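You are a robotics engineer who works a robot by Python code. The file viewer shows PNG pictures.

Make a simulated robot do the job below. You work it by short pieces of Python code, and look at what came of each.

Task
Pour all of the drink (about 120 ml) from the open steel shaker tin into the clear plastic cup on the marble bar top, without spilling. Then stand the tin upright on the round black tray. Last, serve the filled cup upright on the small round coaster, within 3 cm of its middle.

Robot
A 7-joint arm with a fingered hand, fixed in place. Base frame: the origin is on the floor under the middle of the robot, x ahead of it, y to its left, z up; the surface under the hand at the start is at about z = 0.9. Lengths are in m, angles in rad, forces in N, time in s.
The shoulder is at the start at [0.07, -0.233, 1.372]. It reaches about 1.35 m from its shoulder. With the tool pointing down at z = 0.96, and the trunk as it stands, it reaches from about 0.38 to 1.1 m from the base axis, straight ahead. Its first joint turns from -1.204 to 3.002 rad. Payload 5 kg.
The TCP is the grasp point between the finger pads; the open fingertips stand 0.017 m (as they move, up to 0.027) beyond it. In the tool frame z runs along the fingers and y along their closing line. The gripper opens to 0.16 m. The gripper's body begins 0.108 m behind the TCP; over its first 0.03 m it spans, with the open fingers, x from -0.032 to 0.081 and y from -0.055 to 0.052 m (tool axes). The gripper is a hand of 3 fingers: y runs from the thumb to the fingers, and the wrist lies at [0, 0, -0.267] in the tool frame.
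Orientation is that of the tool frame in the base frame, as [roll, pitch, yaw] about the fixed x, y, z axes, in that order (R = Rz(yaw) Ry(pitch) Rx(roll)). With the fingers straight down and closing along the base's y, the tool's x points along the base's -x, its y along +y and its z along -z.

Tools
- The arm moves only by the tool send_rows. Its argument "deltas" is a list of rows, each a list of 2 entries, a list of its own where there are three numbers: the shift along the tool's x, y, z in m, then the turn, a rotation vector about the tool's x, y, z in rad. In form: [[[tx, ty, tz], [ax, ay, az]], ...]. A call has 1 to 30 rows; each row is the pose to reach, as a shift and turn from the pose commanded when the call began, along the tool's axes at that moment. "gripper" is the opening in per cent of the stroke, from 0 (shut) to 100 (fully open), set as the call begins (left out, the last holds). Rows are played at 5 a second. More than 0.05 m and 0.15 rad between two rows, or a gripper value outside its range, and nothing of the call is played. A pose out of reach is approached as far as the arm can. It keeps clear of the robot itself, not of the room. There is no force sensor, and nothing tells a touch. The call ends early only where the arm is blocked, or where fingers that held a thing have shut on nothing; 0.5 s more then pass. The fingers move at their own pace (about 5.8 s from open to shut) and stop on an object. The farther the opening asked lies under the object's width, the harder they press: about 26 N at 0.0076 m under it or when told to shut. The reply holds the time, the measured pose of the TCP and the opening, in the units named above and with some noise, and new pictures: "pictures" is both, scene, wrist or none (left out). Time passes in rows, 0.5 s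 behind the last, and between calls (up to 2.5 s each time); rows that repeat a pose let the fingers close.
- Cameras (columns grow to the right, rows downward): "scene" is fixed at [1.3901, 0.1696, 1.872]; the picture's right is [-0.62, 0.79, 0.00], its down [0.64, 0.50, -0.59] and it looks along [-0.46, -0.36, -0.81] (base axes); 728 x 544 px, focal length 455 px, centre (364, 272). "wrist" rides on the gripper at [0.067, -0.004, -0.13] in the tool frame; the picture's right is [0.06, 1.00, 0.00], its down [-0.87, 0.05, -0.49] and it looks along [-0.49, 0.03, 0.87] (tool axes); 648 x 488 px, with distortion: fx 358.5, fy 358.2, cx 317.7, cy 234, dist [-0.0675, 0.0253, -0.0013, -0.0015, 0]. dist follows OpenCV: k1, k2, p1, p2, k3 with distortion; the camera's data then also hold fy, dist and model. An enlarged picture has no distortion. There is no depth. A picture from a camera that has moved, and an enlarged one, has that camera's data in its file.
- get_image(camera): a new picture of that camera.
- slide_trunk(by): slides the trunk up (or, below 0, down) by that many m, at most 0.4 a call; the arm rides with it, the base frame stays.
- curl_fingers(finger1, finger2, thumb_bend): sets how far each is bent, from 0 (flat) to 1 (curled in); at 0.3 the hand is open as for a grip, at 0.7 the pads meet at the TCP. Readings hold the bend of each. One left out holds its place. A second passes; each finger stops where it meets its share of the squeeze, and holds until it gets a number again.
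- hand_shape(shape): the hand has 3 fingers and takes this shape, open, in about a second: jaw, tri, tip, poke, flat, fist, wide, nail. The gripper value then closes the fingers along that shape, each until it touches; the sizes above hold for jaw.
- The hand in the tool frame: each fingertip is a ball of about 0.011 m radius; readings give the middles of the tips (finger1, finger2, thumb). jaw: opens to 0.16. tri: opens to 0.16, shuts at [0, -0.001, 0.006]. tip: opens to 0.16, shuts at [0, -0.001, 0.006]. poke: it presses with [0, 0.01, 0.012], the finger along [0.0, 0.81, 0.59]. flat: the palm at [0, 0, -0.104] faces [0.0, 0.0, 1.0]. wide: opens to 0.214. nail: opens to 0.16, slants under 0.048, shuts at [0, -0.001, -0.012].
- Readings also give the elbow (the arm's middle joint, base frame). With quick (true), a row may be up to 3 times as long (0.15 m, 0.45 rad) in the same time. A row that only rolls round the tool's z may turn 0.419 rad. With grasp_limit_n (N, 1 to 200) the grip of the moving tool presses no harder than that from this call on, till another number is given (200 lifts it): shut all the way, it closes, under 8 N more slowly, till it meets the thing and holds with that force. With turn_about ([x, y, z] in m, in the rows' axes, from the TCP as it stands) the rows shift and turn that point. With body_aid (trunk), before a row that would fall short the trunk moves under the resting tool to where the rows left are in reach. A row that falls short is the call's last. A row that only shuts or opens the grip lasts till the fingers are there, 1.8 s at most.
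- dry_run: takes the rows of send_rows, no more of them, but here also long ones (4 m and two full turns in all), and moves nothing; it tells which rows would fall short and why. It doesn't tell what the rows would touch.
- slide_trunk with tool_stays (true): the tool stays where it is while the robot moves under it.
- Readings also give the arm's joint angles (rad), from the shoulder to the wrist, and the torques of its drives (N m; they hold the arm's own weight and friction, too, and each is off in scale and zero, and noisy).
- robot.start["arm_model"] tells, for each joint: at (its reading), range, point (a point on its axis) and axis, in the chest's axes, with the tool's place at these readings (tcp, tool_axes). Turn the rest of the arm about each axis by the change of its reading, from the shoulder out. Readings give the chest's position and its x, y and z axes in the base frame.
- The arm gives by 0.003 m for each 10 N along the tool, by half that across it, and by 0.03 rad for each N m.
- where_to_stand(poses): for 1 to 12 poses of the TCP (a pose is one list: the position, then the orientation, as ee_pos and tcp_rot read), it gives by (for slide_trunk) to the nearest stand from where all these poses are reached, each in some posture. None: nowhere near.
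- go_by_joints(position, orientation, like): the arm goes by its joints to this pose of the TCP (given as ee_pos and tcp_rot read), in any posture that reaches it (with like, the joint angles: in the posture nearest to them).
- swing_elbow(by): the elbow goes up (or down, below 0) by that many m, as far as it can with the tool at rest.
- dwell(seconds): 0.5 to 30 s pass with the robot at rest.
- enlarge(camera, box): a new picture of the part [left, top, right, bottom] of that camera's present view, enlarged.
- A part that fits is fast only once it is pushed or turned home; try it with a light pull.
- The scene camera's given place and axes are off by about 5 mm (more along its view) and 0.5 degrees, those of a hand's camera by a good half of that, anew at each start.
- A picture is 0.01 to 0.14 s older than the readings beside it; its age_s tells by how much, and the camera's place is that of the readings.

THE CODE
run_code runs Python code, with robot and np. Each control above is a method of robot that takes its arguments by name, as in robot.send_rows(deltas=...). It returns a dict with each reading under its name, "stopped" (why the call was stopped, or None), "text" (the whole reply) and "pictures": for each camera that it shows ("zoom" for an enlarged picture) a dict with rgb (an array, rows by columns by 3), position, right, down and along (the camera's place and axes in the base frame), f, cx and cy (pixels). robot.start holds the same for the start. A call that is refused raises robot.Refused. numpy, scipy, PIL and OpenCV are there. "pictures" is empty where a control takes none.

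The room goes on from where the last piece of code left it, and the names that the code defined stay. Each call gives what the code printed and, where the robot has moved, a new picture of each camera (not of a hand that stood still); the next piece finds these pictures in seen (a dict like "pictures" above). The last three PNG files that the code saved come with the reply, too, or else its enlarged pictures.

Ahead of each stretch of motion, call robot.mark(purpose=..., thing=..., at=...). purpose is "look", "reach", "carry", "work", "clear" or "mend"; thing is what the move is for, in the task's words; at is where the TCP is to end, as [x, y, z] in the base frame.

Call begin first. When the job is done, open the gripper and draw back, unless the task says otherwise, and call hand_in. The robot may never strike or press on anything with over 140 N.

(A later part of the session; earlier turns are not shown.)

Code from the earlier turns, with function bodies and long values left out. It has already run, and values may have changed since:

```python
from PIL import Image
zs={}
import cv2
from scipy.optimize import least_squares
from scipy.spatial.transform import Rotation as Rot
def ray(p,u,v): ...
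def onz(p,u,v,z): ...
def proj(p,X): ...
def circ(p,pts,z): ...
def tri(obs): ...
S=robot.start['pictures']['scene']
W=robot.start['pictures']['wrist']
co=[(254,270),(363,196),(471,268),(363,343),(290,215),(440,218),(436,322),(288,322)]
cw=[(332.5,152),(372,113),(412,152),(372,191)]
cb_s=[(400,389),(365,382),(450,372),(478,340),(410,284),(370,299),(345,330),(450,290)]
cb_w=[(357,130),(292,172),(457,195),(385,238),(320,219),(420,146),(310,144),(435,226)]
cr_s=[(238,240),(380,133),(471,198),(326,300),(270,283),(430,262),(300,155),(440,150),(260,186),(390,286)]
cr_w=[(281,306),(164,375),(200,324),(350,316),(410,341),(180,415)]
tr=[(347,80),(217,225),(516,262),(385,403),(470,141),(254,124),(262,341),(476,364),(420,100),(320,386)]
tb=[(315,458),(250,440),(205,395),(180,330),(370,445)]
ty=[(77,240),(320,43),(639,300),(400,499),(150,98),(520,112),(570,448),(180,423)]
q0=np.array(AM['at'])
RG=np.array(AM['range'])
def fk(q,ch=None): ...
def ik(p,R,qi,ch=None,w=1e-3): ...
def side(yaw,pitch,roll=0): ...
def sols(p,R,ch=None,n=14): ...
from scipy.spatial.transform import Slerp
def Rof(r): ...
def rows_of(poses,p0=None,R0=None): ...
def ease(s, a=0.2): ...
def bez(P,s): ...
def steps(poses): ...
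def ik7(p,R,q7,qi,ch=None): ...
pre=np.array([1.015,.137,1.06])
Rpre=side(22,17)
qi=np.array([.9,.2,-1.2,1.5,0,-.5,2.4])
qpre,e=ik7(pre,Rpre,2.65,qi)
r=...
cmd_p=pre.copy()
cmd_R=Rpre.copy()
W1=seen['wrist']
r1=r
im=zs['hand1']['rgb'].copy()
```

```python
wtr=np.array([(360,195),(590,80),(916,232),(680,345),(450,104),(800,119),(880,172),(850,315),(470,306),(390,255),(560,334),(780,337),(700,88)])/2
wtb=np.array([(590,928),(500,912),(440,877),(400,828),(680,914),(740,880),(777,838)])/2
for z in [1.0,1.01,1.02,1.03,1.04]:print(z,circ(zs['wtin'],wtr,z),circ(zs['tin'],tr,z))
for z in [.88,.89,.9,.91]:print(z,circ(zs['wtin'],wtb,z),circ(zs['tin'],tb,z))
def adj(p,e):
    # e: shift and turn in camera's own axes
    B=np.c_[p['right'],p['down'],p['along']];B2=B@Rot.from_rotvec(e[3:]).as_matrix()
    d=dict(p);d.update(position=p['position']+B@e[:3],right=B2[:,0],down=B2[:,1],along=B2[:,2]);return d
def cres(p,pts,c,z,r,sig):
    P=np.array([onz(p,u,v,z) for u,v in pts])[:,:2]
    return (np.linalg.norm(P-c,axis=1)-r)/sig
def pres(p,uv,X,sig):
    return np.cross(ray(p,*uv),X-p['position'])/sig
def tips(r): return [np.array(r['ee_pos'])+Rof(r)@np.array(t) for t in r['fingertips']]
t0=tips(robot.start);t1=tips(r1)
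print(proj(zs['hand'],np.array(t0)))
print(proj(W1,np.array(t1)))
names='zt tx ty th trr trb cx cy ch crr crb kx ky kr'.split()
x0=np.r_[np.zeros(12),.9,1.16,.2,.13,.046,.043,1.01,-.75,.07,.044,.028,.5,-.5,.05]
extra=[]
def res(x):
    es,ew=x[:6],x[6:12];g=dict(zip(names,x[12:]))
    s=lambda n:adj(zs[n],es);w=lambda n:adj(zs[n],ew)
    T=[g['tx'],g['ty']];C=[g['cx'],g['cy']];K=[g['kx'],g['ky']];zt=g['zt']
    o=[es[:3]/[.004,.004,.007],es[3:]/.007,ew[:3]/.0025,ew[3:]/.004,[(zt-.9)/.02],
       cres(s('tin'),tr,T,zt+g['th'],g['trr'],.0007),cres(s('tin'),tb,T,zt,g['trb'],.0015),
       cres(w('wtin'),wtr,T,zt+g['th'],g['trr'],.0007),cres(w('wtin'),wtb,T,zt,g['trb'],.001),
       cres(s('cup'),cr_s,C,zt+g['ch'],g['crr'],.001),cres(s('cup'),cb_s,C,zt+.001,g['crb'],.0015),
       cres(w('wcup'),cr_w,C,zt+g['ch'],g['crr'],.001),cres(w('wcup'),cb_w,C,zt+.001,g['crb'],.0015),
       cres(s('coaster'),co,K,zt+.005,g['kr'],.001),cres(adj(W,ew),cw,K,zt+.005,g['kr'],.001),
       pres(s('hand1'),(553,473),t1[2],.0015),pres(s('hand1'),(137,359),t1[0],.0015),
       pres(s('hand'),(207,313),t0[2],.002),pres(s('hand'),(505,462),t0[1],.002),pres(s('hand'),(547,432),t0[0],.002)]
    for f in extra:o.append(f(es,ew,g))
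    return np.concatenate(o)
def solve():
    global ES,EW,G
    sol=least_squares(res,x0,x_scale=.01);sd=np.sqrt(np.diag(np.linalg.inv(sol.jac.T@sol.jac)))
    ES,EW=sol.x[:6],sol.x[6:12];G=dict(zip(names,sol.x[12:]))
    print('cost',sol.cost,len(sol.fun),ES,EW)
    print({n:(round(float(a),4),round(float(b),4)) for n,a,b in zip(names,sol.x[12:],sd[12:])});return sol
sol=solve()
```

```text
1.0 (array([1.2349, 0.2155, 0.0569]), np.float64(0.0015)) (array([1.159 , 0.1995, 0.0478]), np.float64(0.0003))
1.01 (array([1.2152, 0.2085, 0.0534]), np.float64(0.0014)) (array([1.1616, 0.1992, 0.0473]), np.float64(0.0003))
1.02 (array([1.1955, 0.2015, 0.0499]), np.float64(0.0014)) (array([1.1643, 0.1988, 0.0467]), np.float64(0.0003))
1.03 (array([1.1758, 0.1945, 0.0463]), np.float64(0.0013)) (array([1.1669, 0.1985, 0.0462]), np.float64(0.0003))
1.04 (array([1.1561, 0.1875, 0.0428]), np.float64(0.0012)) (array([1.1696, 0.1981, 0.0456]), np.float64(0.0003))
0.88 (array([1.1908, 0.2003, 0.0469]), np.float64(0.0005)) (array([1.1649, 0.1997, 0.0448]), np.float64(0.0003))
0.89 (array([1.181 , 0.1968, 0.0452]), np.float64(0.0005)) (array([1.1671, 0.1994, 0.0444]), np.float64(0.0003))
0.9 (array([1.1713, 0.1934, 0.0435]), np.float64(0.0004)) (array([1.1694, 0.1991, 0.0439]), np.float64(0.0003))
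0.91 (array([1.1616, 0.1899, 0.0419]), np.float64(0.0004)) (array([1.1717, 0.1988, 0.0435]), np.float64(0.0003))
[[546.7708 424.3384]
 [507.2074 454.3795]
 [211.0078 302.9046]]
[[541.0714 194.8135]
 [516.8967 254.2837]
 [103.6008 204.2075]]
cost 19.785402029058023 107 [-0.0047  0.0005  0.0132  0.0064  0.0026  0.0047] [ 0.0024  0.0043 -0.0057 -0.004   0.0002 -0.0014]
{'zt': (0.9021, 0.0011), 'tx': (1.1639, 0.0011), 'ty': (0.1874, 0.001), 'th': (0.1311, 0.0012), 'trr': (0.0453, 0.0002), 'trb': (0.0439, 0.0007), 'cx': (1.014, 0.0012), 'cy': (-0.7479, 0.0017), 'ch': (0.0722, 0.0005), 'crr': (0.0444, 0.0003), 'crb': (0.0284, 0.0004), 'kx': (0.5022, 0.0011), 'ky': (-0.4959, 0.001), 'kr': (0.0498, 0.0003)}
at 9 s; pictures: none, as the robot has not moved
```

```python
def ring(c,r,n=(0,0,1),k=72):
    n=np.array(n,float);n/=np.linalg.norm(n);a=np.cross(n,[.3,.9,.1]);a/=np.linalg.norm(a);b=np.cross(n,a)
    t=np.linspace(0,2*np.pi,k,endpoint=False)
    return np.array(c)+r*(np.outer(np.cos(t),a)+np.outer(np.sin(t),b))
def overlay(p,sets,name,sc=2):
    im=cv2.resize(p['rgb'],None,fx=sc,fy=sc,interpolation=cv2.INTER_CUBIC)
    for X in sets:
        X=np.atleast_2d(X);X=X[(X-p['position'])@p['along']>.02]
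        if len(X)==0: continue
        for u,v in proj(p,X):
            if abs(u)<5000 and abs(v)<5000: cv2.circle(im,(int(round(u*sc)),int(round(v*sc))),1,(0,255,0),-1)
    Image.fromarray(im).save(name)
Wa=adj(W1,EW)
overlay(Wa,[ring([G['tx'],G['ty'],G['zt']+G['th']],G['trr']),ring([G['tx'],G['ty'],G['zt']],G['trb'])]+[ring(t,.011,t-Wa['position'],30) for t in t1],'o.png')
Sa=adj(S,ES)
for z in [.92,.925,.93]:print('tray',circ(adj(zs['tray'],ES),ty,z))
for z in [.902,.906,.91]:print('tray floor',circ(adj(zs['tray'],ES),[(96,250),(320,78),(606,315),(160,127),(500,138),(560,423)],z))
print('lid',circ(adj(zs['lamp'],ES),[(330,119),(216,230),(527,300),(410,414),(270,352),(470,182)],.92))
for z in [.98,1.,1.02,1.04]:
    c,_=circ(Sa,[(200,329),(27,500),(303,440),(80,385),(270,355),(280,520)],z)
    print(z,c,[round(np.linalg.norm(onz(Wa,u,v,z)[:2]-c[:2])-c[2],3) for u,v in [(562,78),(610,52),(600,138),(645,160)]])
```

```text
tray (array([ 0.6787, -0.0242,  0.1745]), np.float64(0.0026))
tray (array([ 0.6824, -0.0232,  0.1736]), np.float64(0.0026))
tray (array([ 0.6862, -0.0222,  0.1726]), np.float64(0.0026))
tray floor (array([ 0.6788, -0.0252,  0.1601]), np.float64(0.001))
tray floor (array([ 0.6817, -0.0244,  0.1594]), np.float64(0.001))
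tray floor (array([ 0.6847, -0.0236,  0.1588]), np.float64(0.001))
lid (array([0.8526, 0.297 , 0.0466]), np.float64(0.0003))
0.98 [ 1.4181 -0.273   0.2481] [np.float64(0.003), np.float64(0.058), np.float64(-0.027), np.float64(-0.053)]
1.0 [ 1.4174 -0.2631  0.2424] [np.float64(-0.0), np.float64(0.003), np.float64(0.005), np.float64(-0.012)]
1.02 [ 1.4167 -0.2532  0.2368] [np.float64(0.013), np.float64(-0.035), np.float64(0.043), np.float64(0.032)]
1.04 [ 1.416  -0.2434  0.2312] [np.float64(0.041), np.float64(-0.04), np.float64(0.085), np.float64(0.078)]
at 9 s; pictures: o.png
```

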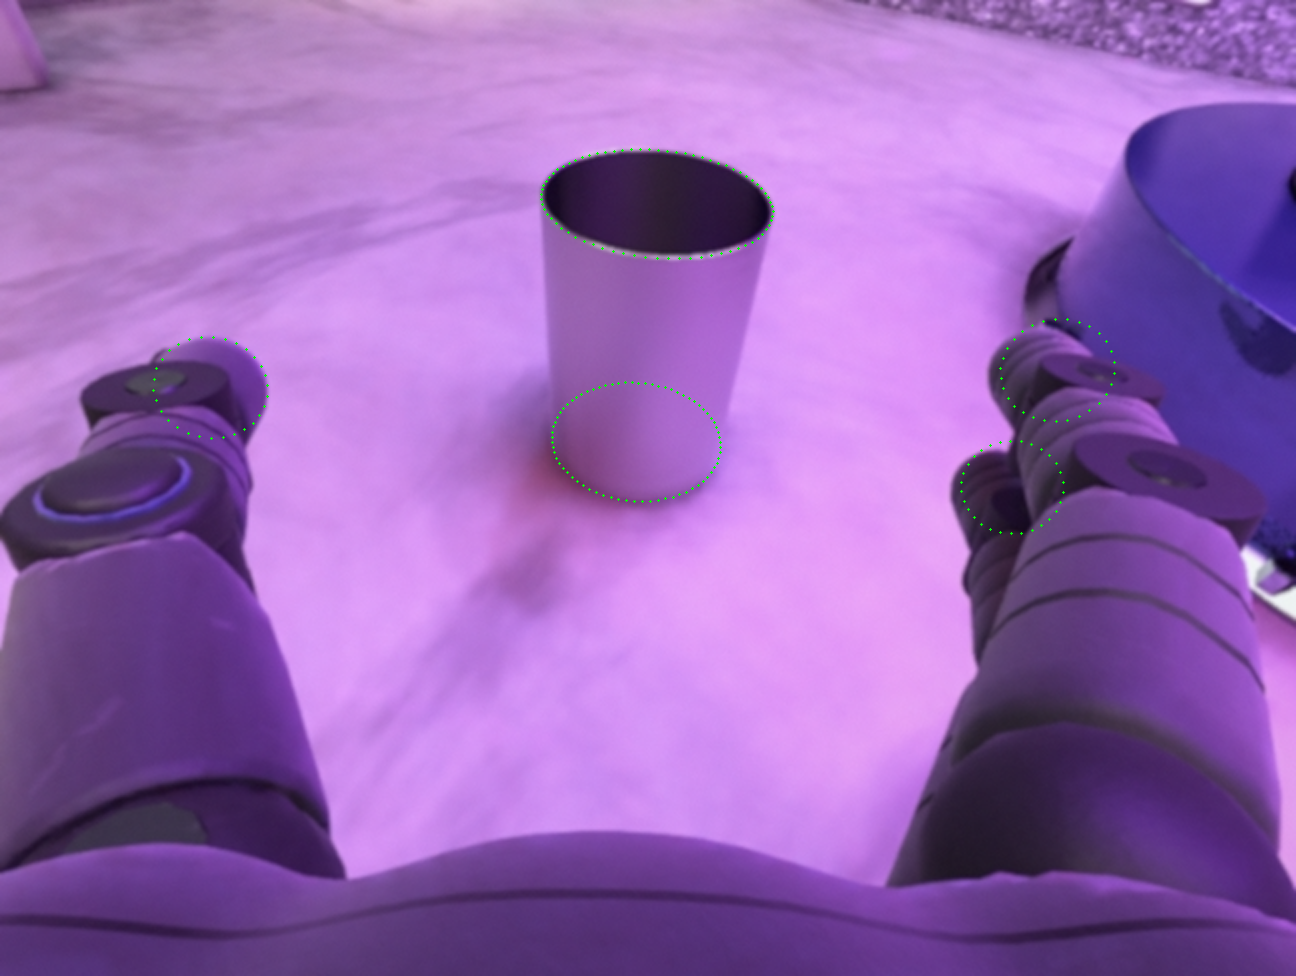

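```python
def go(poses,**k):
    global cmd_p,cmd_R
    r=robot.send_rows(deltas=rows_of(poses),**k)
    cmd_p,cmd_R=np.array(poses[-1][0]),np.array(poses[-1][1])
    print(r['text']);print('stopped',r['stopped'],'err',np.array(r['ee_pos'])-cmd_p,Rot.from_matrix(Rof(r)@cmd_R.T).as_rotvec())
    return r
def seg(P,R1,n,a=.25,R0=None):
    R0=cmd_R if R0 is None else R0
    sl=Slerp([0,1],Rot.from_matrix([R0,R1]))
    return [(bez(P,s),sl(min(1,s)).as_matrix()) for s in ease(np.arange(1,n+1)/n,a)]
gp=np.array([G['tx'],G['ty'],G['zt']+.06]);gR=side(21,15)
path=seg([cmd_p,gp-.07*gR[:,2]+[0,0,.005],gp],gR,11)
print(steps(path),robot.dry_run(deltas=rows_of(path))['text'])
robot.mark(purpose='reach',thing='steel shaker tin',at=gp.tolist())
r2=go(path,gripper=80)
```

```text
(np.float64(0.02523085896397617), 0.004730466935692658) every row is in reach
fingertips at the last pose, as now bent (base frame): [[1.205, 0.107, 0.975], [1.198, 0.104, 0.946], [1.135, 0.275, 0.961]]
t: 12.0
ee_pos: [1.1649, 0.1886, 0.9615]
tcp_rot: [3.137, -1.306, 0.375]
finger_gap: 0.1286
shape: jaw
bend: [0.38, 0.38, 0.37]
fingertips: [[0.0146, 0.0742, 0.0065], [-0.015, 0.0742, 0.0061], [0.0, -0.0761, 0.0046]]
joint angles: [0.991, 0.119, -1.185, 1.059, 0.099, -0.503, 2.541]
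joint torques: [80.82, -6.95, 17.69, 12.26, 2.18, 1.13, -0.03]
elbow: [0.547, -0.2654, 1.0752]
joints allow a turn about the tool's z of: [1.396, -6.283]
trunk travel left (down, up): [-0.762, 0.178]
chest position: [0.0066, -0.0023, 1.3717]
chest axes: [[1.0, -0.0001, -0.0056], [0.0001, 1.0, 0.0016], [0.0056, -0.0016, 1.0]]
stopped None err [ 0.001   0.0012 -0.0006] [-0.0022  0.0024  0.004 ]
at 12 s; pictures: scene, wrist
```

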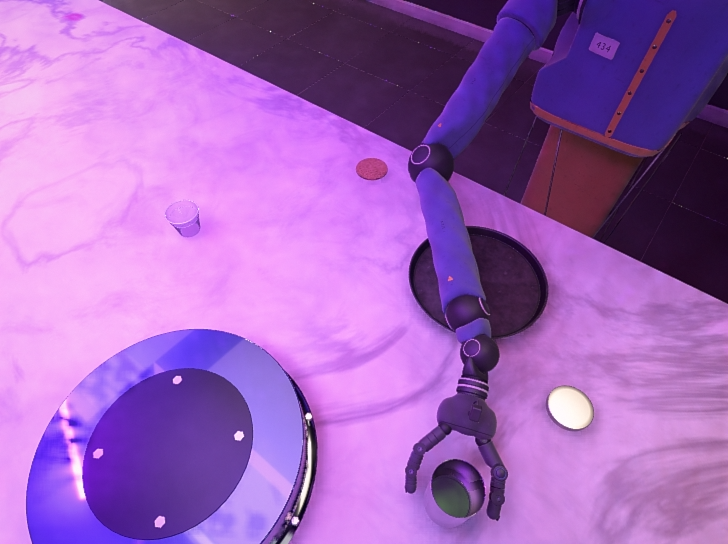

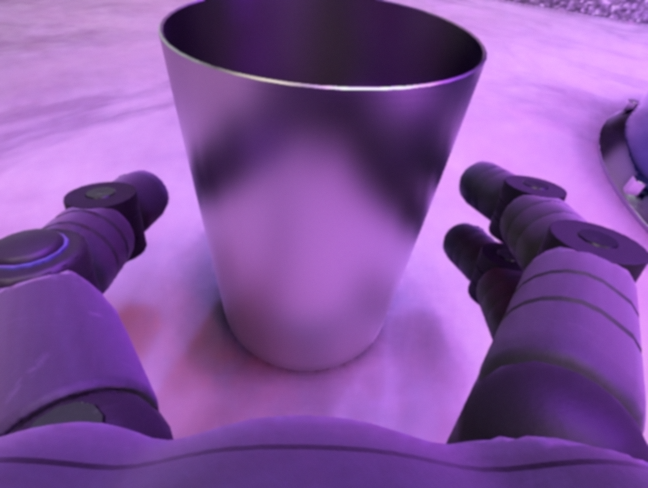

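```python
W2=seen['wrist']
w2r=[(160,30),(175,11),(200,0),(170,49),(200,66),(260,81),(340,88),(400,87),(450,78),(478,65),(486,50),(470,29),(440,13),(400,1)]
w2b=[(305,371),(270,366),(245,351),(232,333),(340,366),(365,351),(379,333)]
extra.append(lambda es,ew,g:np.r_[cres(adj(W2,ew),w2r,[g['tx'],g['ty']],g['zt']+g['th'],g['trr'],.002),cres(adj(W2,ew),w2b,[g['tx'],g['ty']],g['zt'],g['trb'],.001)])
sol=solve()
zs['hand2']=robot.enlarge(camera='scene',box=[380,410,540,540])['pictures']['zoom']
Z=adj(zs['hand2'],ES)
overlay(Z,[ring([G['tx'],G['ty'],.962],.0445)]+[ring(t,.011,t-Z['position'],30) for t in tips(r2)],'o.png')
print(Rof(r2).T@(np.array([G['tx'],G['ty'],.9615])-r2['ee_pos']))
```

```text
cost 25.700922955910293 128 [-0.0047  0.0002  0.0136  0.0062  0.0028  0.0047] [ 0.0027  0.0055 -0.0063 -0.0009 -0.0009 -0.002 ]
{'zt': (0.9015, 0.001), 'tx': (1.1638, 0.0008), 'ty': (0.1873, 0.0009), 'th': (0.1319, 0.001), 'trr': (0.0454, 0.0002), 'trb': (0.0433, 0.0006), 'cx': (1.0135, 0.0011), 'cy': (-0.7481, 0.0015), 'ch': (0.0722, 0.0005), 'crr': (0.0444, 0.0003), 'crb': (0.0284, 0.0004), 'kx': (0.5017, 0.001), 'ky': (-0.496, 0.001), 'kr': (0.0499, 0.0003)}
[-0.0004  0.0008 -0.0015]
at 12 s; pictures: o.png
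```

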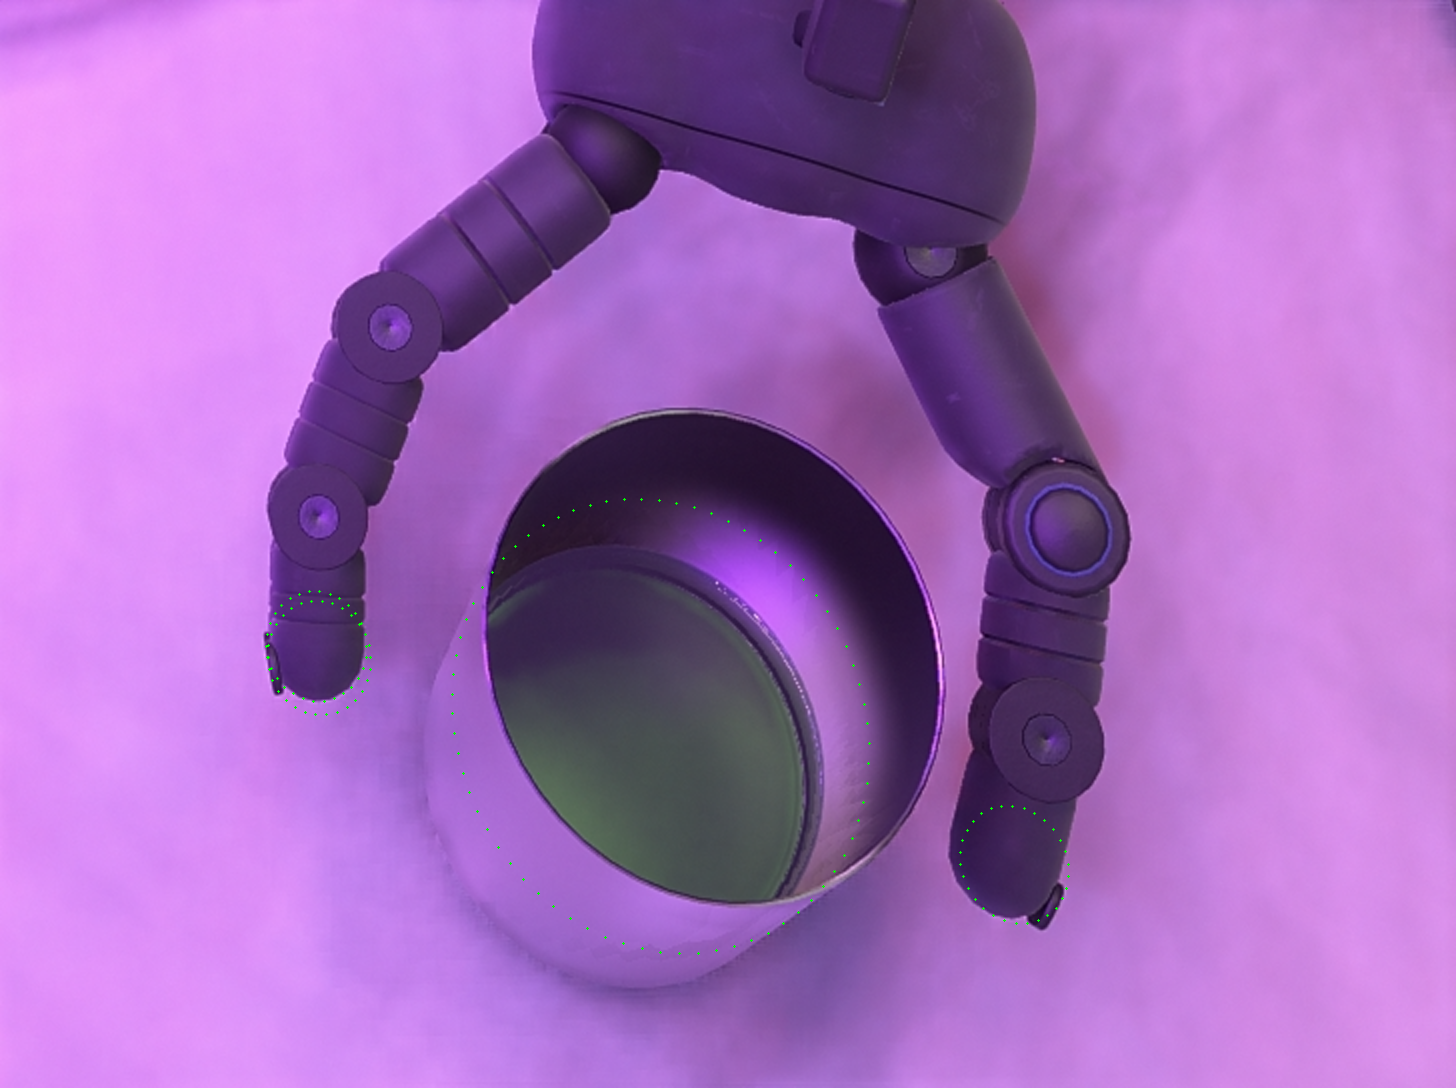

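```python
r3=go([(cmd_p,cmd_R)],gripper=0)
```

```text
t: 15.5
ee_pos: [1.165, 0.1873, 0.9619]
tcp_rot: [3.131, -1.303, 0.377]
finger_gap: 0.0801
shape: jaw
bend: [0.5, 0.49, 0.5]
fingertips: [[0.0153, 0.0512, 0.0065], [-0.0151, 0.0514, 0.0058], [0.0001, -0.0521, 0.0049]]
joint angles: [0.991, 0.119, -1.183, 1.059, 0.099, -0.504, 2.539]
joint torques: [81.05, -7.17, 18.86, 13.64, 2.47, 1.16, 0.16]
elbow: [0.547, -0.2654, 1.0752]
joints allow a turn about the tool's z of: [1.396, -6.283]
trunk travel left (down, up): [-0.762, 0.178]
chest position: [0.0067, -0.0022, 1.3717]
chest axes: [[1.0, 0.0, -0.0056], [0.0, 1.0, 0.0016], [0.0056, -0.0016, 1.0]]
stopped None err [ 0.0011 -0.0001 -0.0002] [-0.0048  0.0046  0.0003]
at 16 s; pictures: scene, wrist
```

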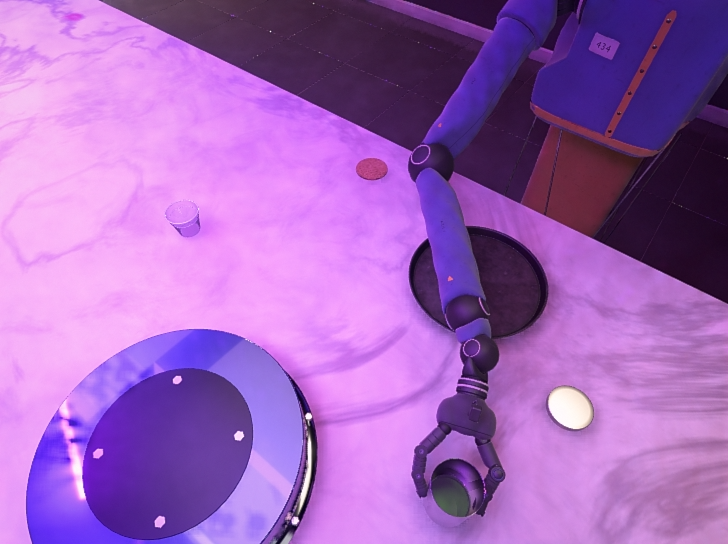

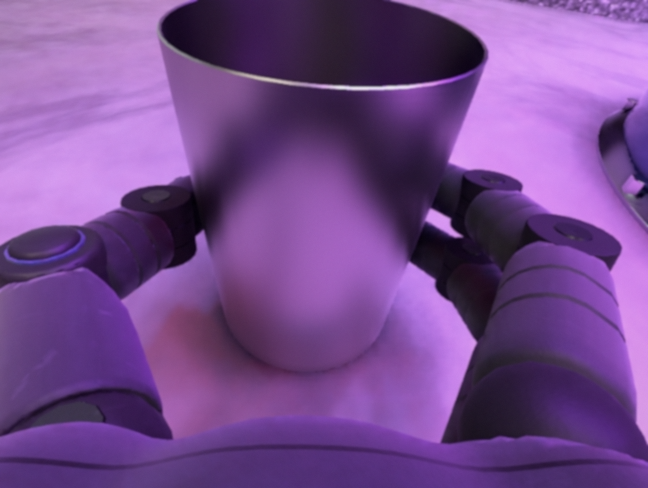

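```python
W3=seen['wrist']
Rg=Rof(r3);pg=np.array(r3['ee_pos'])
tin_a=Rg.T@np.array([0,0,1.]);tin_base=Rg.T@(np.array([G['tx'],G['ty'],G['zt']])-pg);TH=G['th'];TR=G['trr']
print(tin_a,tin_base)
robot.mark(purpose='carry',thing='steel shaker tin',at=[.96,-.855,1.06])
path=seg([cmd_p,cmd_p+[0,0,.08],[1.11,.14,1.07]],side(18,15),9,a=.35)
print(steps(path))
r4=go(path)
```

```text
[ 0.9644  0.0028 -0.2646] [-0.0585 -0.0006  0.0149]
(np.float64(0.022870983520265873), 0.008950406420483793)
t: 17.8
ee_pos: [1.1079, 0.141, 1.0709]
tcp_rot: [-3.138, -1.307, 0.311]
finger_gap: 0.0802
shape: jaw
bend: [0.5, 0.49, 0.5]
fingertips: [[0.0153, 0.0512, 0.0065], [-0.0151, 0.0514, 0.0058], [0.0001, -0.0521, 0.0049]]
joint angles: [0.998, 0.262, -1.131, 1.41, 0.045, -0.773, 2.567]
joint torques: [81.94, -3.87, 23.16, 14.53, 3.09, 1.79, 0.07]
elbow: [0.5418, -0.3464, 1.0892]
joints allow a turn about the tool's z of: [1.396, -6.283]
trunk travel left (down, up): [-0.762, 0.178]
chest position: [0.0068, -0.0028, 1.3721]
chest axes: [[1.0, 0.0, -0.0057], [0.0, 1.0, 0.002], [0.0057, -0.002, 1.0]]
stopped None err [-0.0021  0.001   0.0009] [0.0003 0.0022 0.0003]
at 18 s; pictures: scene, wrist
```

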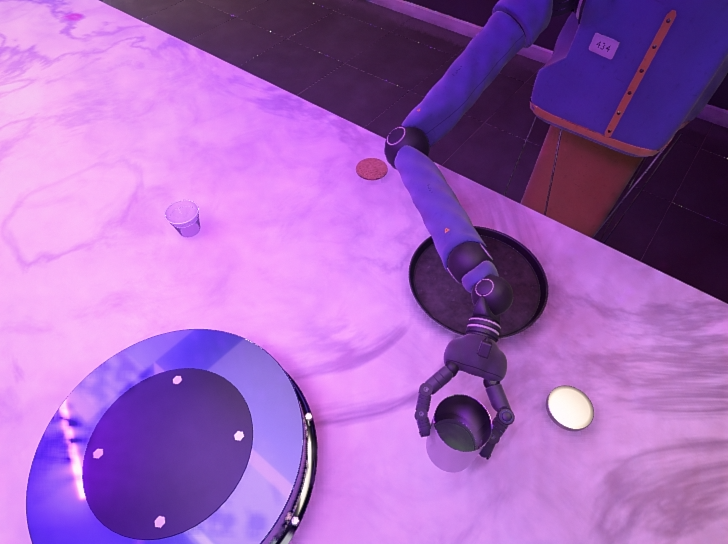

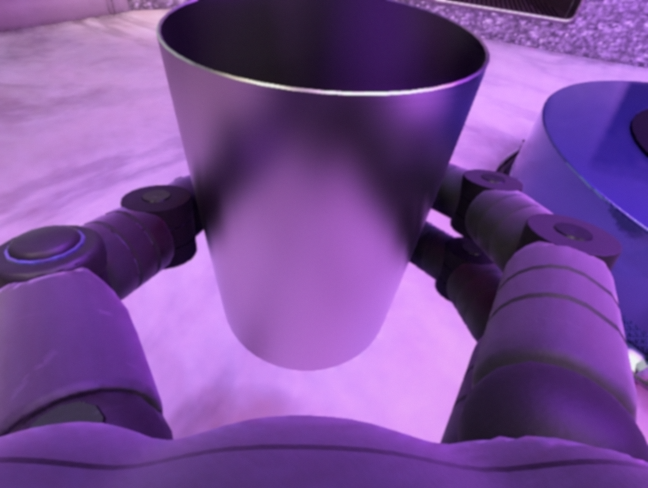

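```python
W4=seen['wrist']
# volume kept vs tilt
def kept(th,r=.043,h=.13):
    x=np.linspace(-r,r,400);w=2*np.sqrt(r*r-x*x)
    return np.trapezoid(w*np.clip(h-(r-x)*np.tan(np.radians(th)),0,h),x)*1e6
print([(t,round(kept(t))) for t in [66,70,72,74,76,78,80,82,84,86,88]])
YAW=-24
def lip_tool(R):
    a=R@tin_a;d=-np.array([0,0,1.])+a[2]*a;d/=np.linalg.norm(d)
    return tin_base+TH*tin_a+TR*(R.T@d)
def pour_pose(phi,C=None):
    C=np.array([G['cx'],G['cy'],G['zt']+G['ch']]) if C is None else C
    R=side(YAW,15,-phi);a=R@tin_a;h=np.r_[a[:2],0]/np.linalg.norm(a[:2])
    back=np.interp(phi,[10,30,50,65,75,90,110],[.06,.045,.027,.017,.015,.013,.008])
    up=np.interp(phi,[10,20,30,40,50,60,70,80,90,120],[.165,.135,.106,.079,.056,.04,.029,.023,.02,.02])
    return C-back*h+[0,0,up]-R@lip_tool(R),R
def cup_pts():
    return np.vstack([ring([G['cx'],G['cy'],G['zt']+G['ch']*s],G['crb']+(G['crr']+.001-G['crb'])*s) for s in np.linspace(0,1,8)])
def hand_spheres():
    o=[]
    for x,sg in [(0,-1),(.015,1),(-.015,1)]:
        K=np.array([[x,sg*.036,-.104,.016],[x,sg*.074,-.06,.017],[x,sg*.064,-.02,.014],[x,sg*.052,.006,.012]])
        for a,b in zip(K[:-1],K[1:]):o+=[a+(b-a)*s for s in np.linspace(0,1,5)]
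    o+=[[0,-.022,-.135,.036],[0,.022,-.135,.036],[.062,0,-.13,.025],[0,0,-.21,.04],[0,0,-.267,.05]]
    return np.array(o)
HS=hand_spheres();TP=np.vstack([ring(tin_base+tin_a*TH*s,TR,tin_a) for s in np.linspace(0,1,27)])
from scipy.spatial.distance import cdist
def clear(p,R):
    C=cup_pts();T=p+TP@R.T;H=p+HS[:,:3]@R.T
    return np.array([cdist(T,C).min(),(cdist(H,C).min(1)-HS[:,3]).min(),min(T[:,2].min(),(H[:,2]-HS[:,3]).min())-G['zt']])
for phi in [10,20,30,40,50,60,70,80,90,100,110,120]:
    p,R=pour_pose(phi);print(phi,round(np.degrees(np.arccos((R@tin_a)[2]))),p,clear(p,R))
pe=np.array([.975,-.835,1.085])
carry=seg([cmd_p,[1.02,.0,1.11],[1.05,-.55,1.13],pe],side(YAW,15),30,a=.2)
print(steps(carry),np.min([clear(*c) for c in carry],0),min(np.linalg.norm(p[:2]-[1.417,-.263]) for p,R in carry))
tilt=[pour_pose(a) for a in [8,16,24,32,40,48,56,64,72,80,88,96,104,112,120]]
print(robot.dry_run(deltas=rows_of(carry[1::2]+tilt))['text'])
```

```text
[(66, 237), (70, 182), (72, 156), (74, 132), (76, 108), (78, 87), (80, 66), (82, 48), (84, 31), (86, 17), (88, 6)]
10 9 [ 0.9733 -0.858   1.0758] [0.0505 0.082  0.1071]
20 19 [ 0.9731 -0.8603  1.0562] [0.0511 0.0543 0.0826]
30 29 [ 0.975  -0.8613  1.0391] [0.0508 0.0306 0.0626]
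40 38 [ 0.9785 -0.859   1.0251] [0.0418 0.0147 0.0478]
50 48 [ 0.9828 -0.8545  1.0159] [0.0294 0.0112 0.04  ]
60 58 [ 0.9872 -0.85    1.0139] [0.0205 0.0154 0.0414]
70 67 [ 0.9916 -0.8453  1.0169] [0.0155 0.0196 0.0468]
80 77 [ 0.996  -0.841   1.0245] [0.0152 0.023  0.0511]
90 86 [ 1.0007 -0.8348  1.0341] [0.0178 0.026  0.0596]
100 95 [ 1.0058 -0.8253  1.0456] [0.0232 0.0292 0.0722]
110 104 [ 1.0108 -0.8141  1.0555] [0.0287 0.0341 0.0853]
120 113 [ 1.0151 -0.8039  1.0637] [0.0332 0.0418 0.0922]
(np.float64(0.04873500267245091), 0.030543261909900928) [0.0512 0.0959 0.1082] 0.37717645976138225
every row is in reach
fingertips at the last pose, as now bent (base frame): [[1.045, -0.775, 1.098], [1.038, -0.8, 1.113], [0.998, -0.825, 1.019]]
at 18 s; pictures: scene, wrist
```

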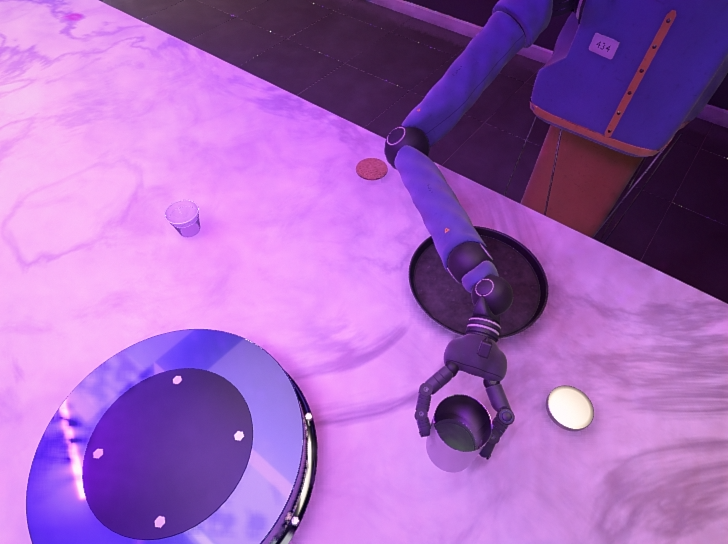

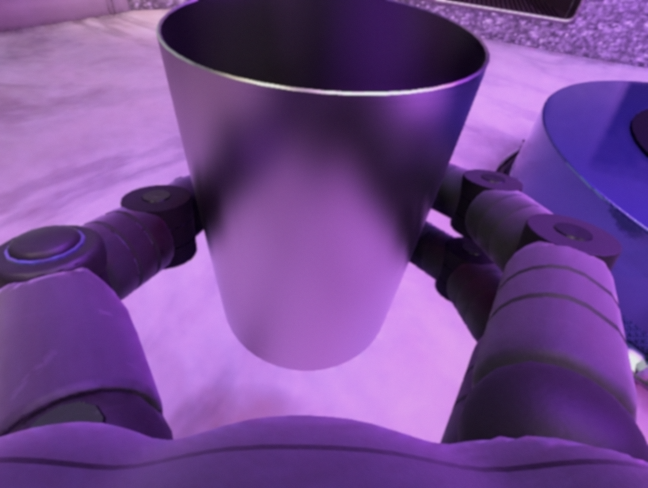

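```python
robot.mark(purpose='carry',thing='steel shaker tin',at=pe.tolist())
r5=go(carry)
```

```text
t: 24.6
ee_pos: [0.9743, -0.8358, 1.0853]
tcp_rot: [-3.127, -1.308, -0.434]
finger_gap: 0.0802
shape: jaw
bend: [0.5, 0.49, 0.5]
fingertips: [[0.0153, 0.0512, 0.0065], [-0.0151, 0.0514, 0.0058], [0.0001, -0.0521, 0.0049]]
joint angles: [0.387, 1.002, -0.175, 1.466, -0.166, -0.588, 2.649]
joint torques: [51.51, 51.86, 23.28, 13.91, 3.19, 1.6, 0.15]
elbow: [0.2223, -0.7016, 1.0988]
joints allow a turn about the tool's z of: [4.363, -6.283]
trunk travel left (down, up): [-0.762, 0.178]
chest position: [0.0057, -0.0084, 1.3707]
chest axes: [[1.0, 0.0, -0.0038], [0.0, 1.0, 0.0066], [0.0038, -0.0066, 1.0]]
stopped None err [-0.0007 -0.0008  0.0003] [ 0.0039 -0.0007 -0.001 ]
at 25 s; pictures: scene, wrist
```

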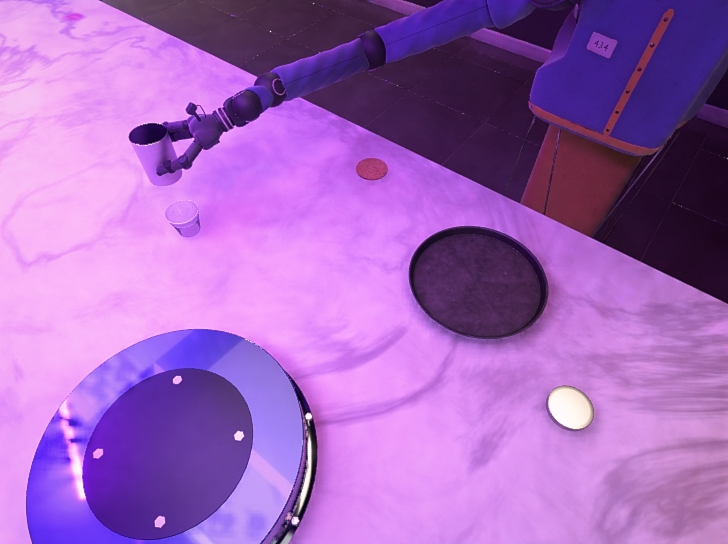

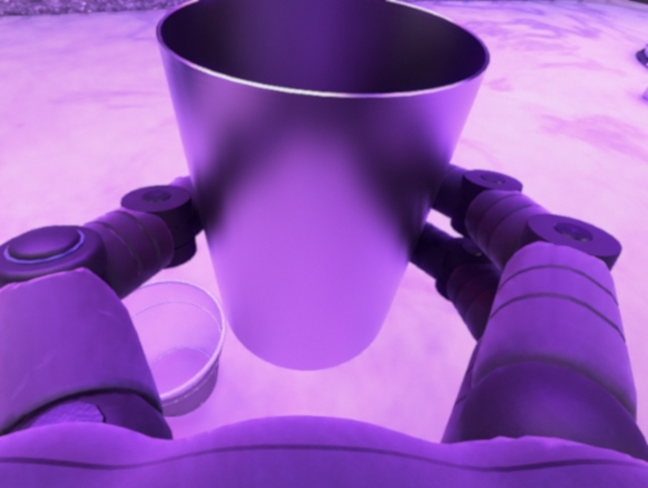

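```python
W5=seen['wrist']
zs['wcup5']=robot.enlarge(camera='wrist',box=[80,270,280,425])['pictures']['zoom']
zs['s5']=robot.enlarge(camera='scene',box=[100,110,260,245])['pictures']['zoom']
def cuprings(): return [ring([G['cx'],G['cy'],G['zt']+G['ch']],G['crr']),ring([G['cx'],G['cy'],G['zt']+.001],G['crb'])]
def tinrings(r):
    p=np.array(r['ee_pos']);R=Rof(r)
    return [p+ring(tin_base+TH*tin_a,TR,tin_a)@R.T,p+ring(tin_base,G['trb'],tin_a)@R.T]
overlay(adj(zs['wcup5'],EW),cuprings()+tinrings(r5),'o1.png')
overlay(adj(zs['s5'],ES),cuprings()+tinrings(r5),'o2.png')
overlay(adj(W5,EW),cuprings()+tinrings(r5),'o3.png')
```

```text
at 25 s; pictures: o1.png, o2.png, o3.png
```

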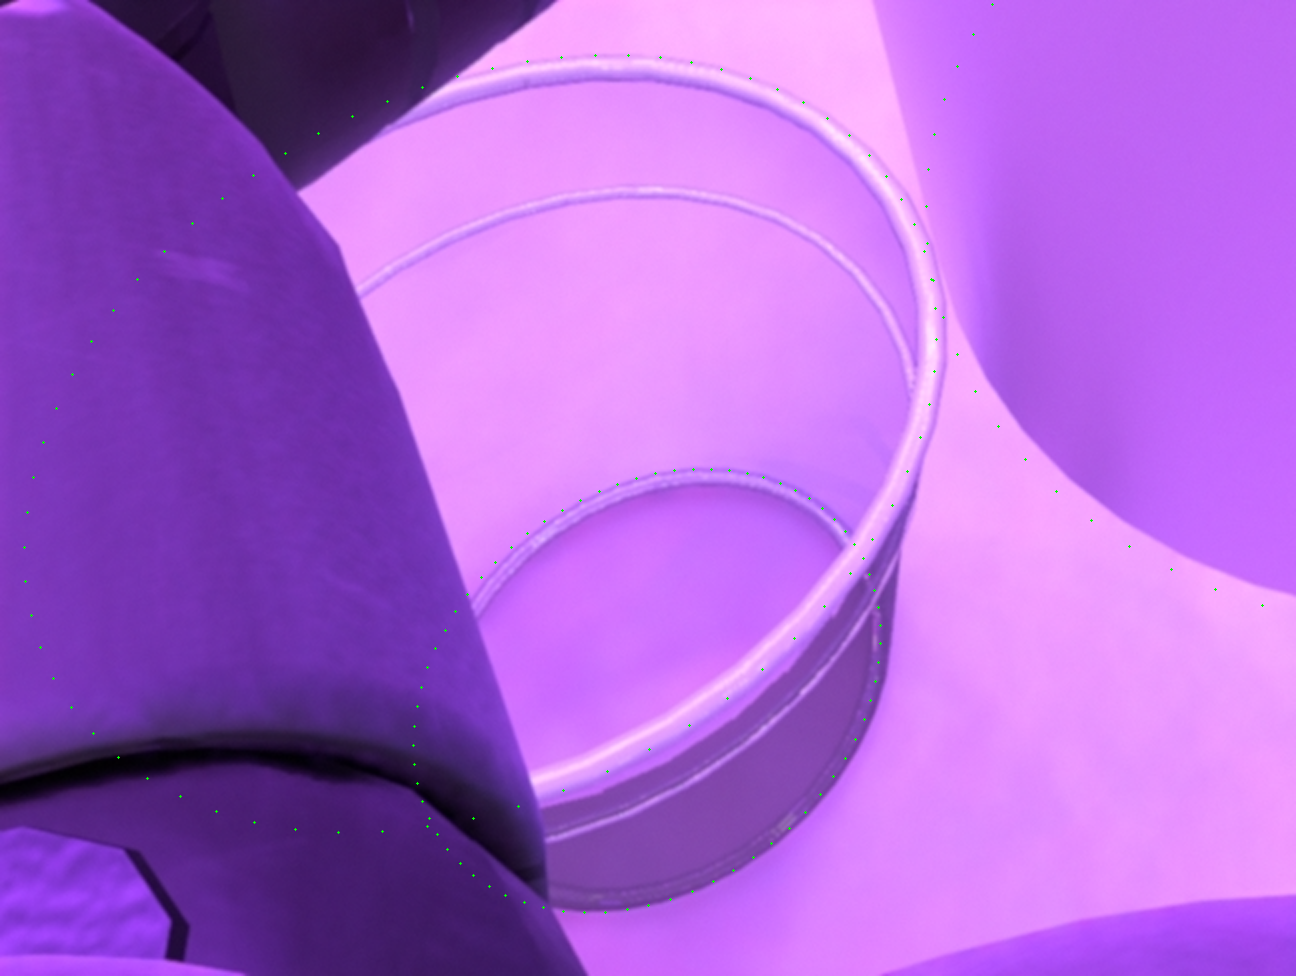

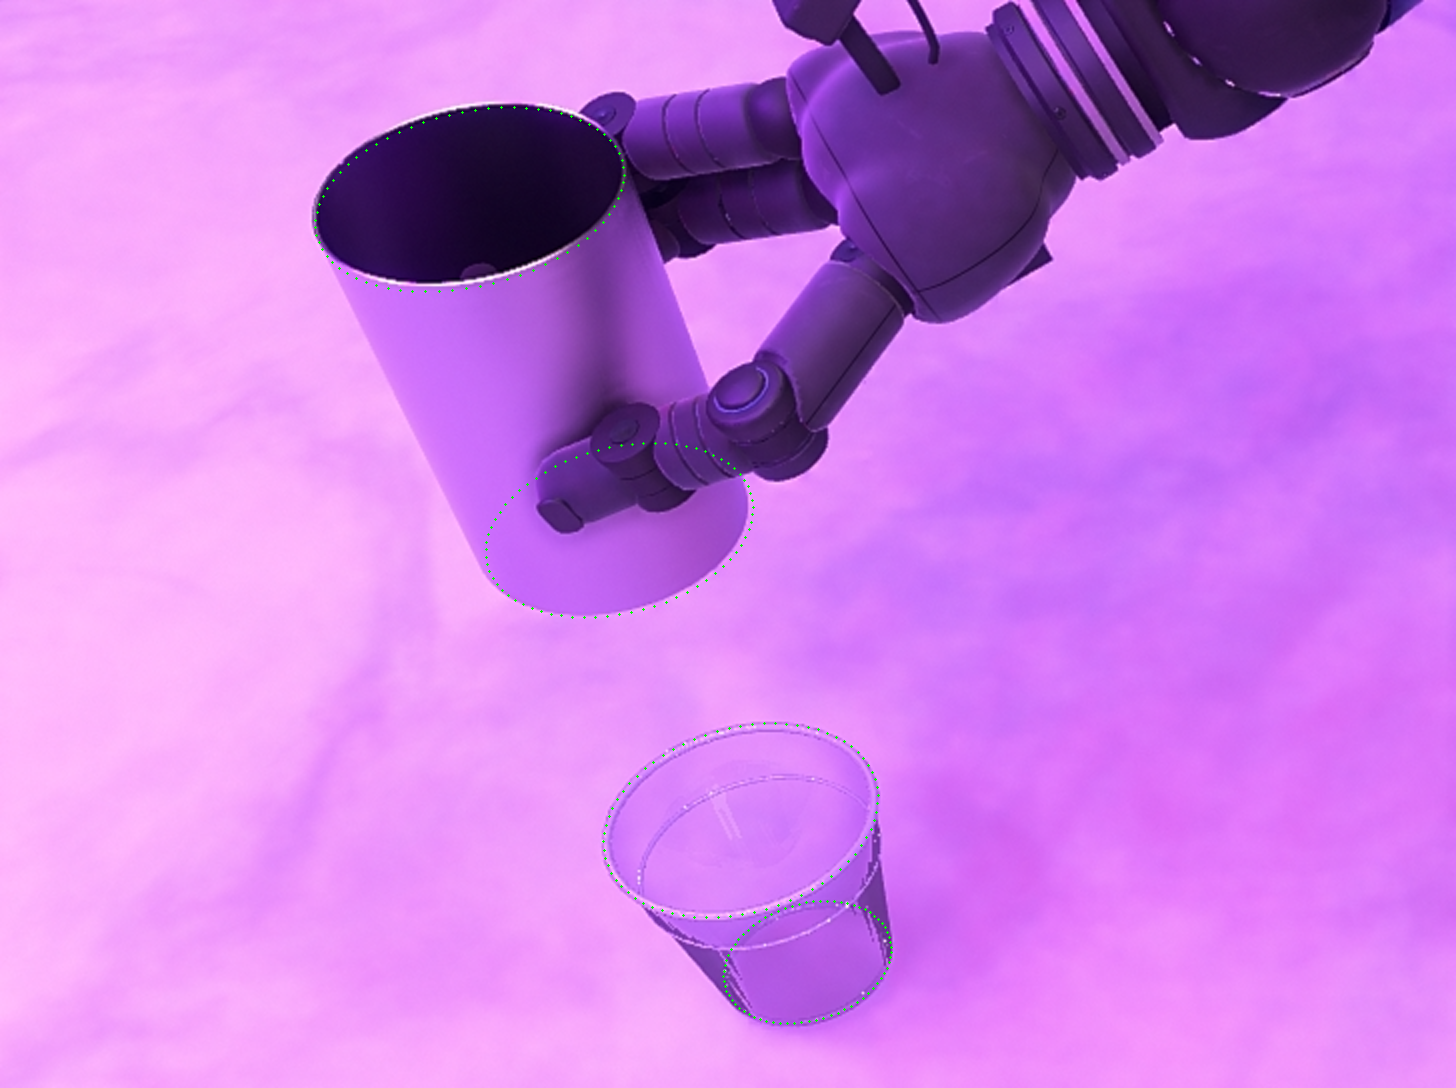

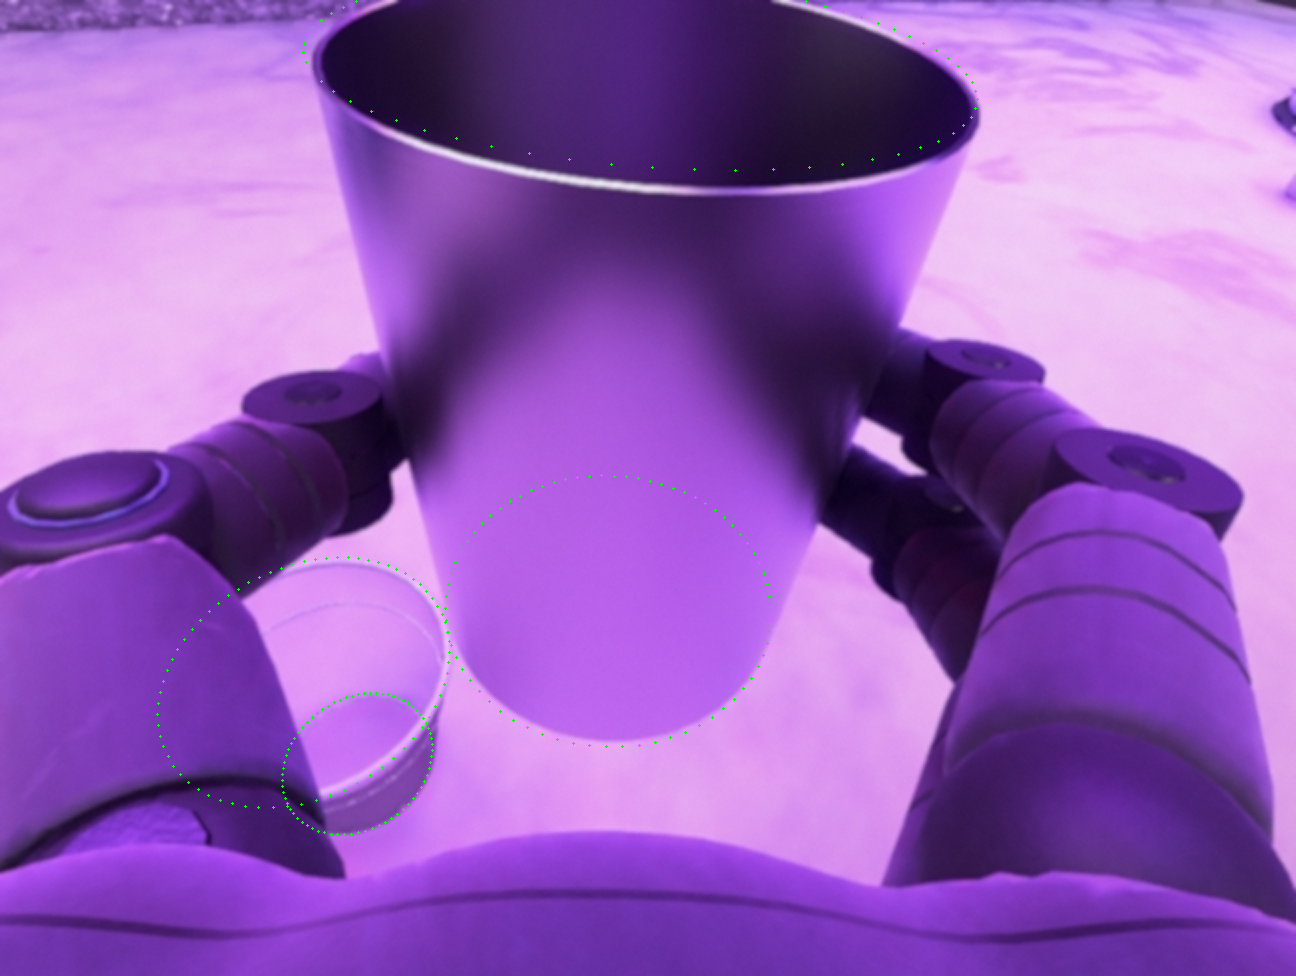

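```python
def toolcam(p,r):
    p=adj(p,EW);R=Rof(r);d=dict(p)
    d.update(position=R.T@(p['position']-r['ee_pos']),right=R.T@p['right'],down=R.T@p['down'],along=R.T@p['along']);return d
TC=toolcam(W5,r5)
tin_a0,tin_base0=tin_a.copy(),tin_base.copy()
def fit_tin(rim,base):
    def mk(x):
        Q=Rot.from_rotvec([0,x[3],x[4]]).as_matrix();return Q@tin_base0+x[:3],Q@tin_a0
    def f(x):
        b,a=mk(x)
        A=proj(TC,ring(b+TH*a,TR,a,3000));B=proj(TC,ring(b,G['trb'],a,3000))
        return np.r_[cdist(rim,A).min(1),cdist(base,B).min(1),x[:3]/.005,x[3:]/.1]
    s=least_squares(f,np.zeros(5),x_scale=[.001]*3+[.01]*2,diff_step=None)
    print(s.x,s.cost);return mk(s.x)
fit_tin(w2r,w2b)
tin_base,tin_a=fit_tin(np.array([(316,62),(350,14),(400,135),(500,168),(600,185),(720,191),(850,180),(940,155),(977,115),(930,60),(850,22),(780,1)])/2,np.array([(612,740),(540,728),(490,696),(680,730),(730,698),(757,664)])/2)
TP=np.vstack([ring(tin_base+tin_a*TH*s,TR,tin_a) for s in np.linspace(0,1,27)])
p60,R60=pour_pose(60);p60=p60+[0,0,.004]
path=seg([cmd_p,[.975,-.865,1.05],p60],R60,13,a=.3)
print(steps(path),np.min([clear(*c) for c in path],0))
robot.mark(purpose='work',thing='pour the drink from the tin into the clear plastic cup',at=pour_pose(118)[0].tolist())
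r6=go(path)
```

```text
[-0.001   0.0009  0.0017 -0.0016 -0.0069] 22.104439734294957
[-0.0012  0.0005  0.0017  0.0127  0.0042] 6.314647632343995
(np.float64(0.008416813748630713), 0.1150766539776482) [0.0235 0.0117 0.0448]
t: 27.6
ee_pos: [0.9877, -0.8483, 1.0189]
tcp_rot: [1.873, -0.507, 1.003]
finger_gap: 0.0801
shape: jaw
bend: [0.5, 0.5, 0.5]
fingertips: [[0.0153, 0.0512, 0.0065], [-0.0151, 0.0514, 0.0058], [0.0001, -0.0521, 0.0049]]
joint angles: [0.531, 1.115, -0.593, 1.358, 0.003, -0.492, 1.798]
joint torques: [52.03, 50.16, 26.11, 9.13, 3.75, 1.02, 0.04]
elbow: [0.23, -0.7283, 1.1573]
joints allow a turn about the tool's z of: [5.411, -5.585]
trunk travel left (down, up): [-0.762, 0.178]
chest position: [0.0059, -0.0086, 1.3709]
chest axes: [[1.0, 0.0, -0.0039], [0.0, 1.0, 0.0067], [0.0039, -0.0067, 1.0]]
stopped None err [0.     0.0002 0.0008] [ 0.0035 -0.      0.0005]
at 28 s; pictures: scene, wrist
```

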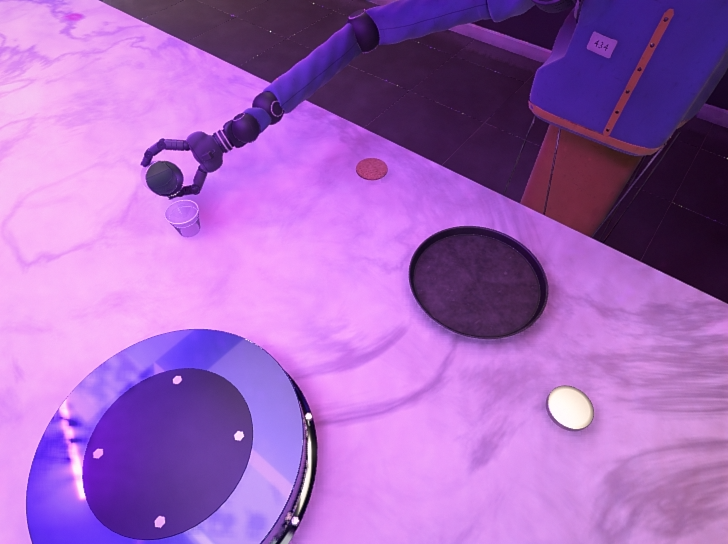

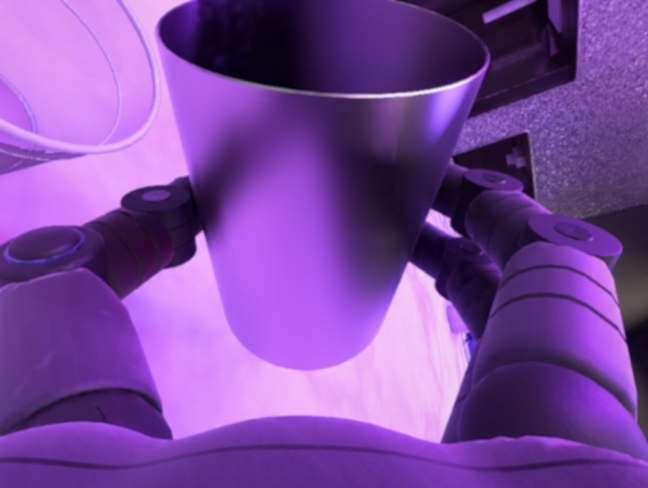

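```python
W6=seen['wrist']
zs['s6']=robot.enlarge(camera='scene',box=[115,140,245,245])['pictures']['zoom']
def lipline(r):
    R=Rof(r);L=np.array(r['ee_pos'])+R@lip_tool(R);print('lip',L-[G['cx'],G['cy'],G['zt']+G['ch']])
    return np.array([[L[0],L[1],z] for z in np.linspace(L[2],G['zt']+G['ch'],12)])
overlay(adj(zs['s6'],ES),cuprings()+tinrings(r6)+[lipline(r6)],'o2.png')
overlay(adj(W6,EW),cuprings()+tinrings(r6)+[lipline(r6)],'o3.png')
```

```text
lip [-0.005  -0.0195  0.0451]
lip [-0.005  -0.0195  0.0451]
at 28 s; pictures: o2.png, o3.png
```

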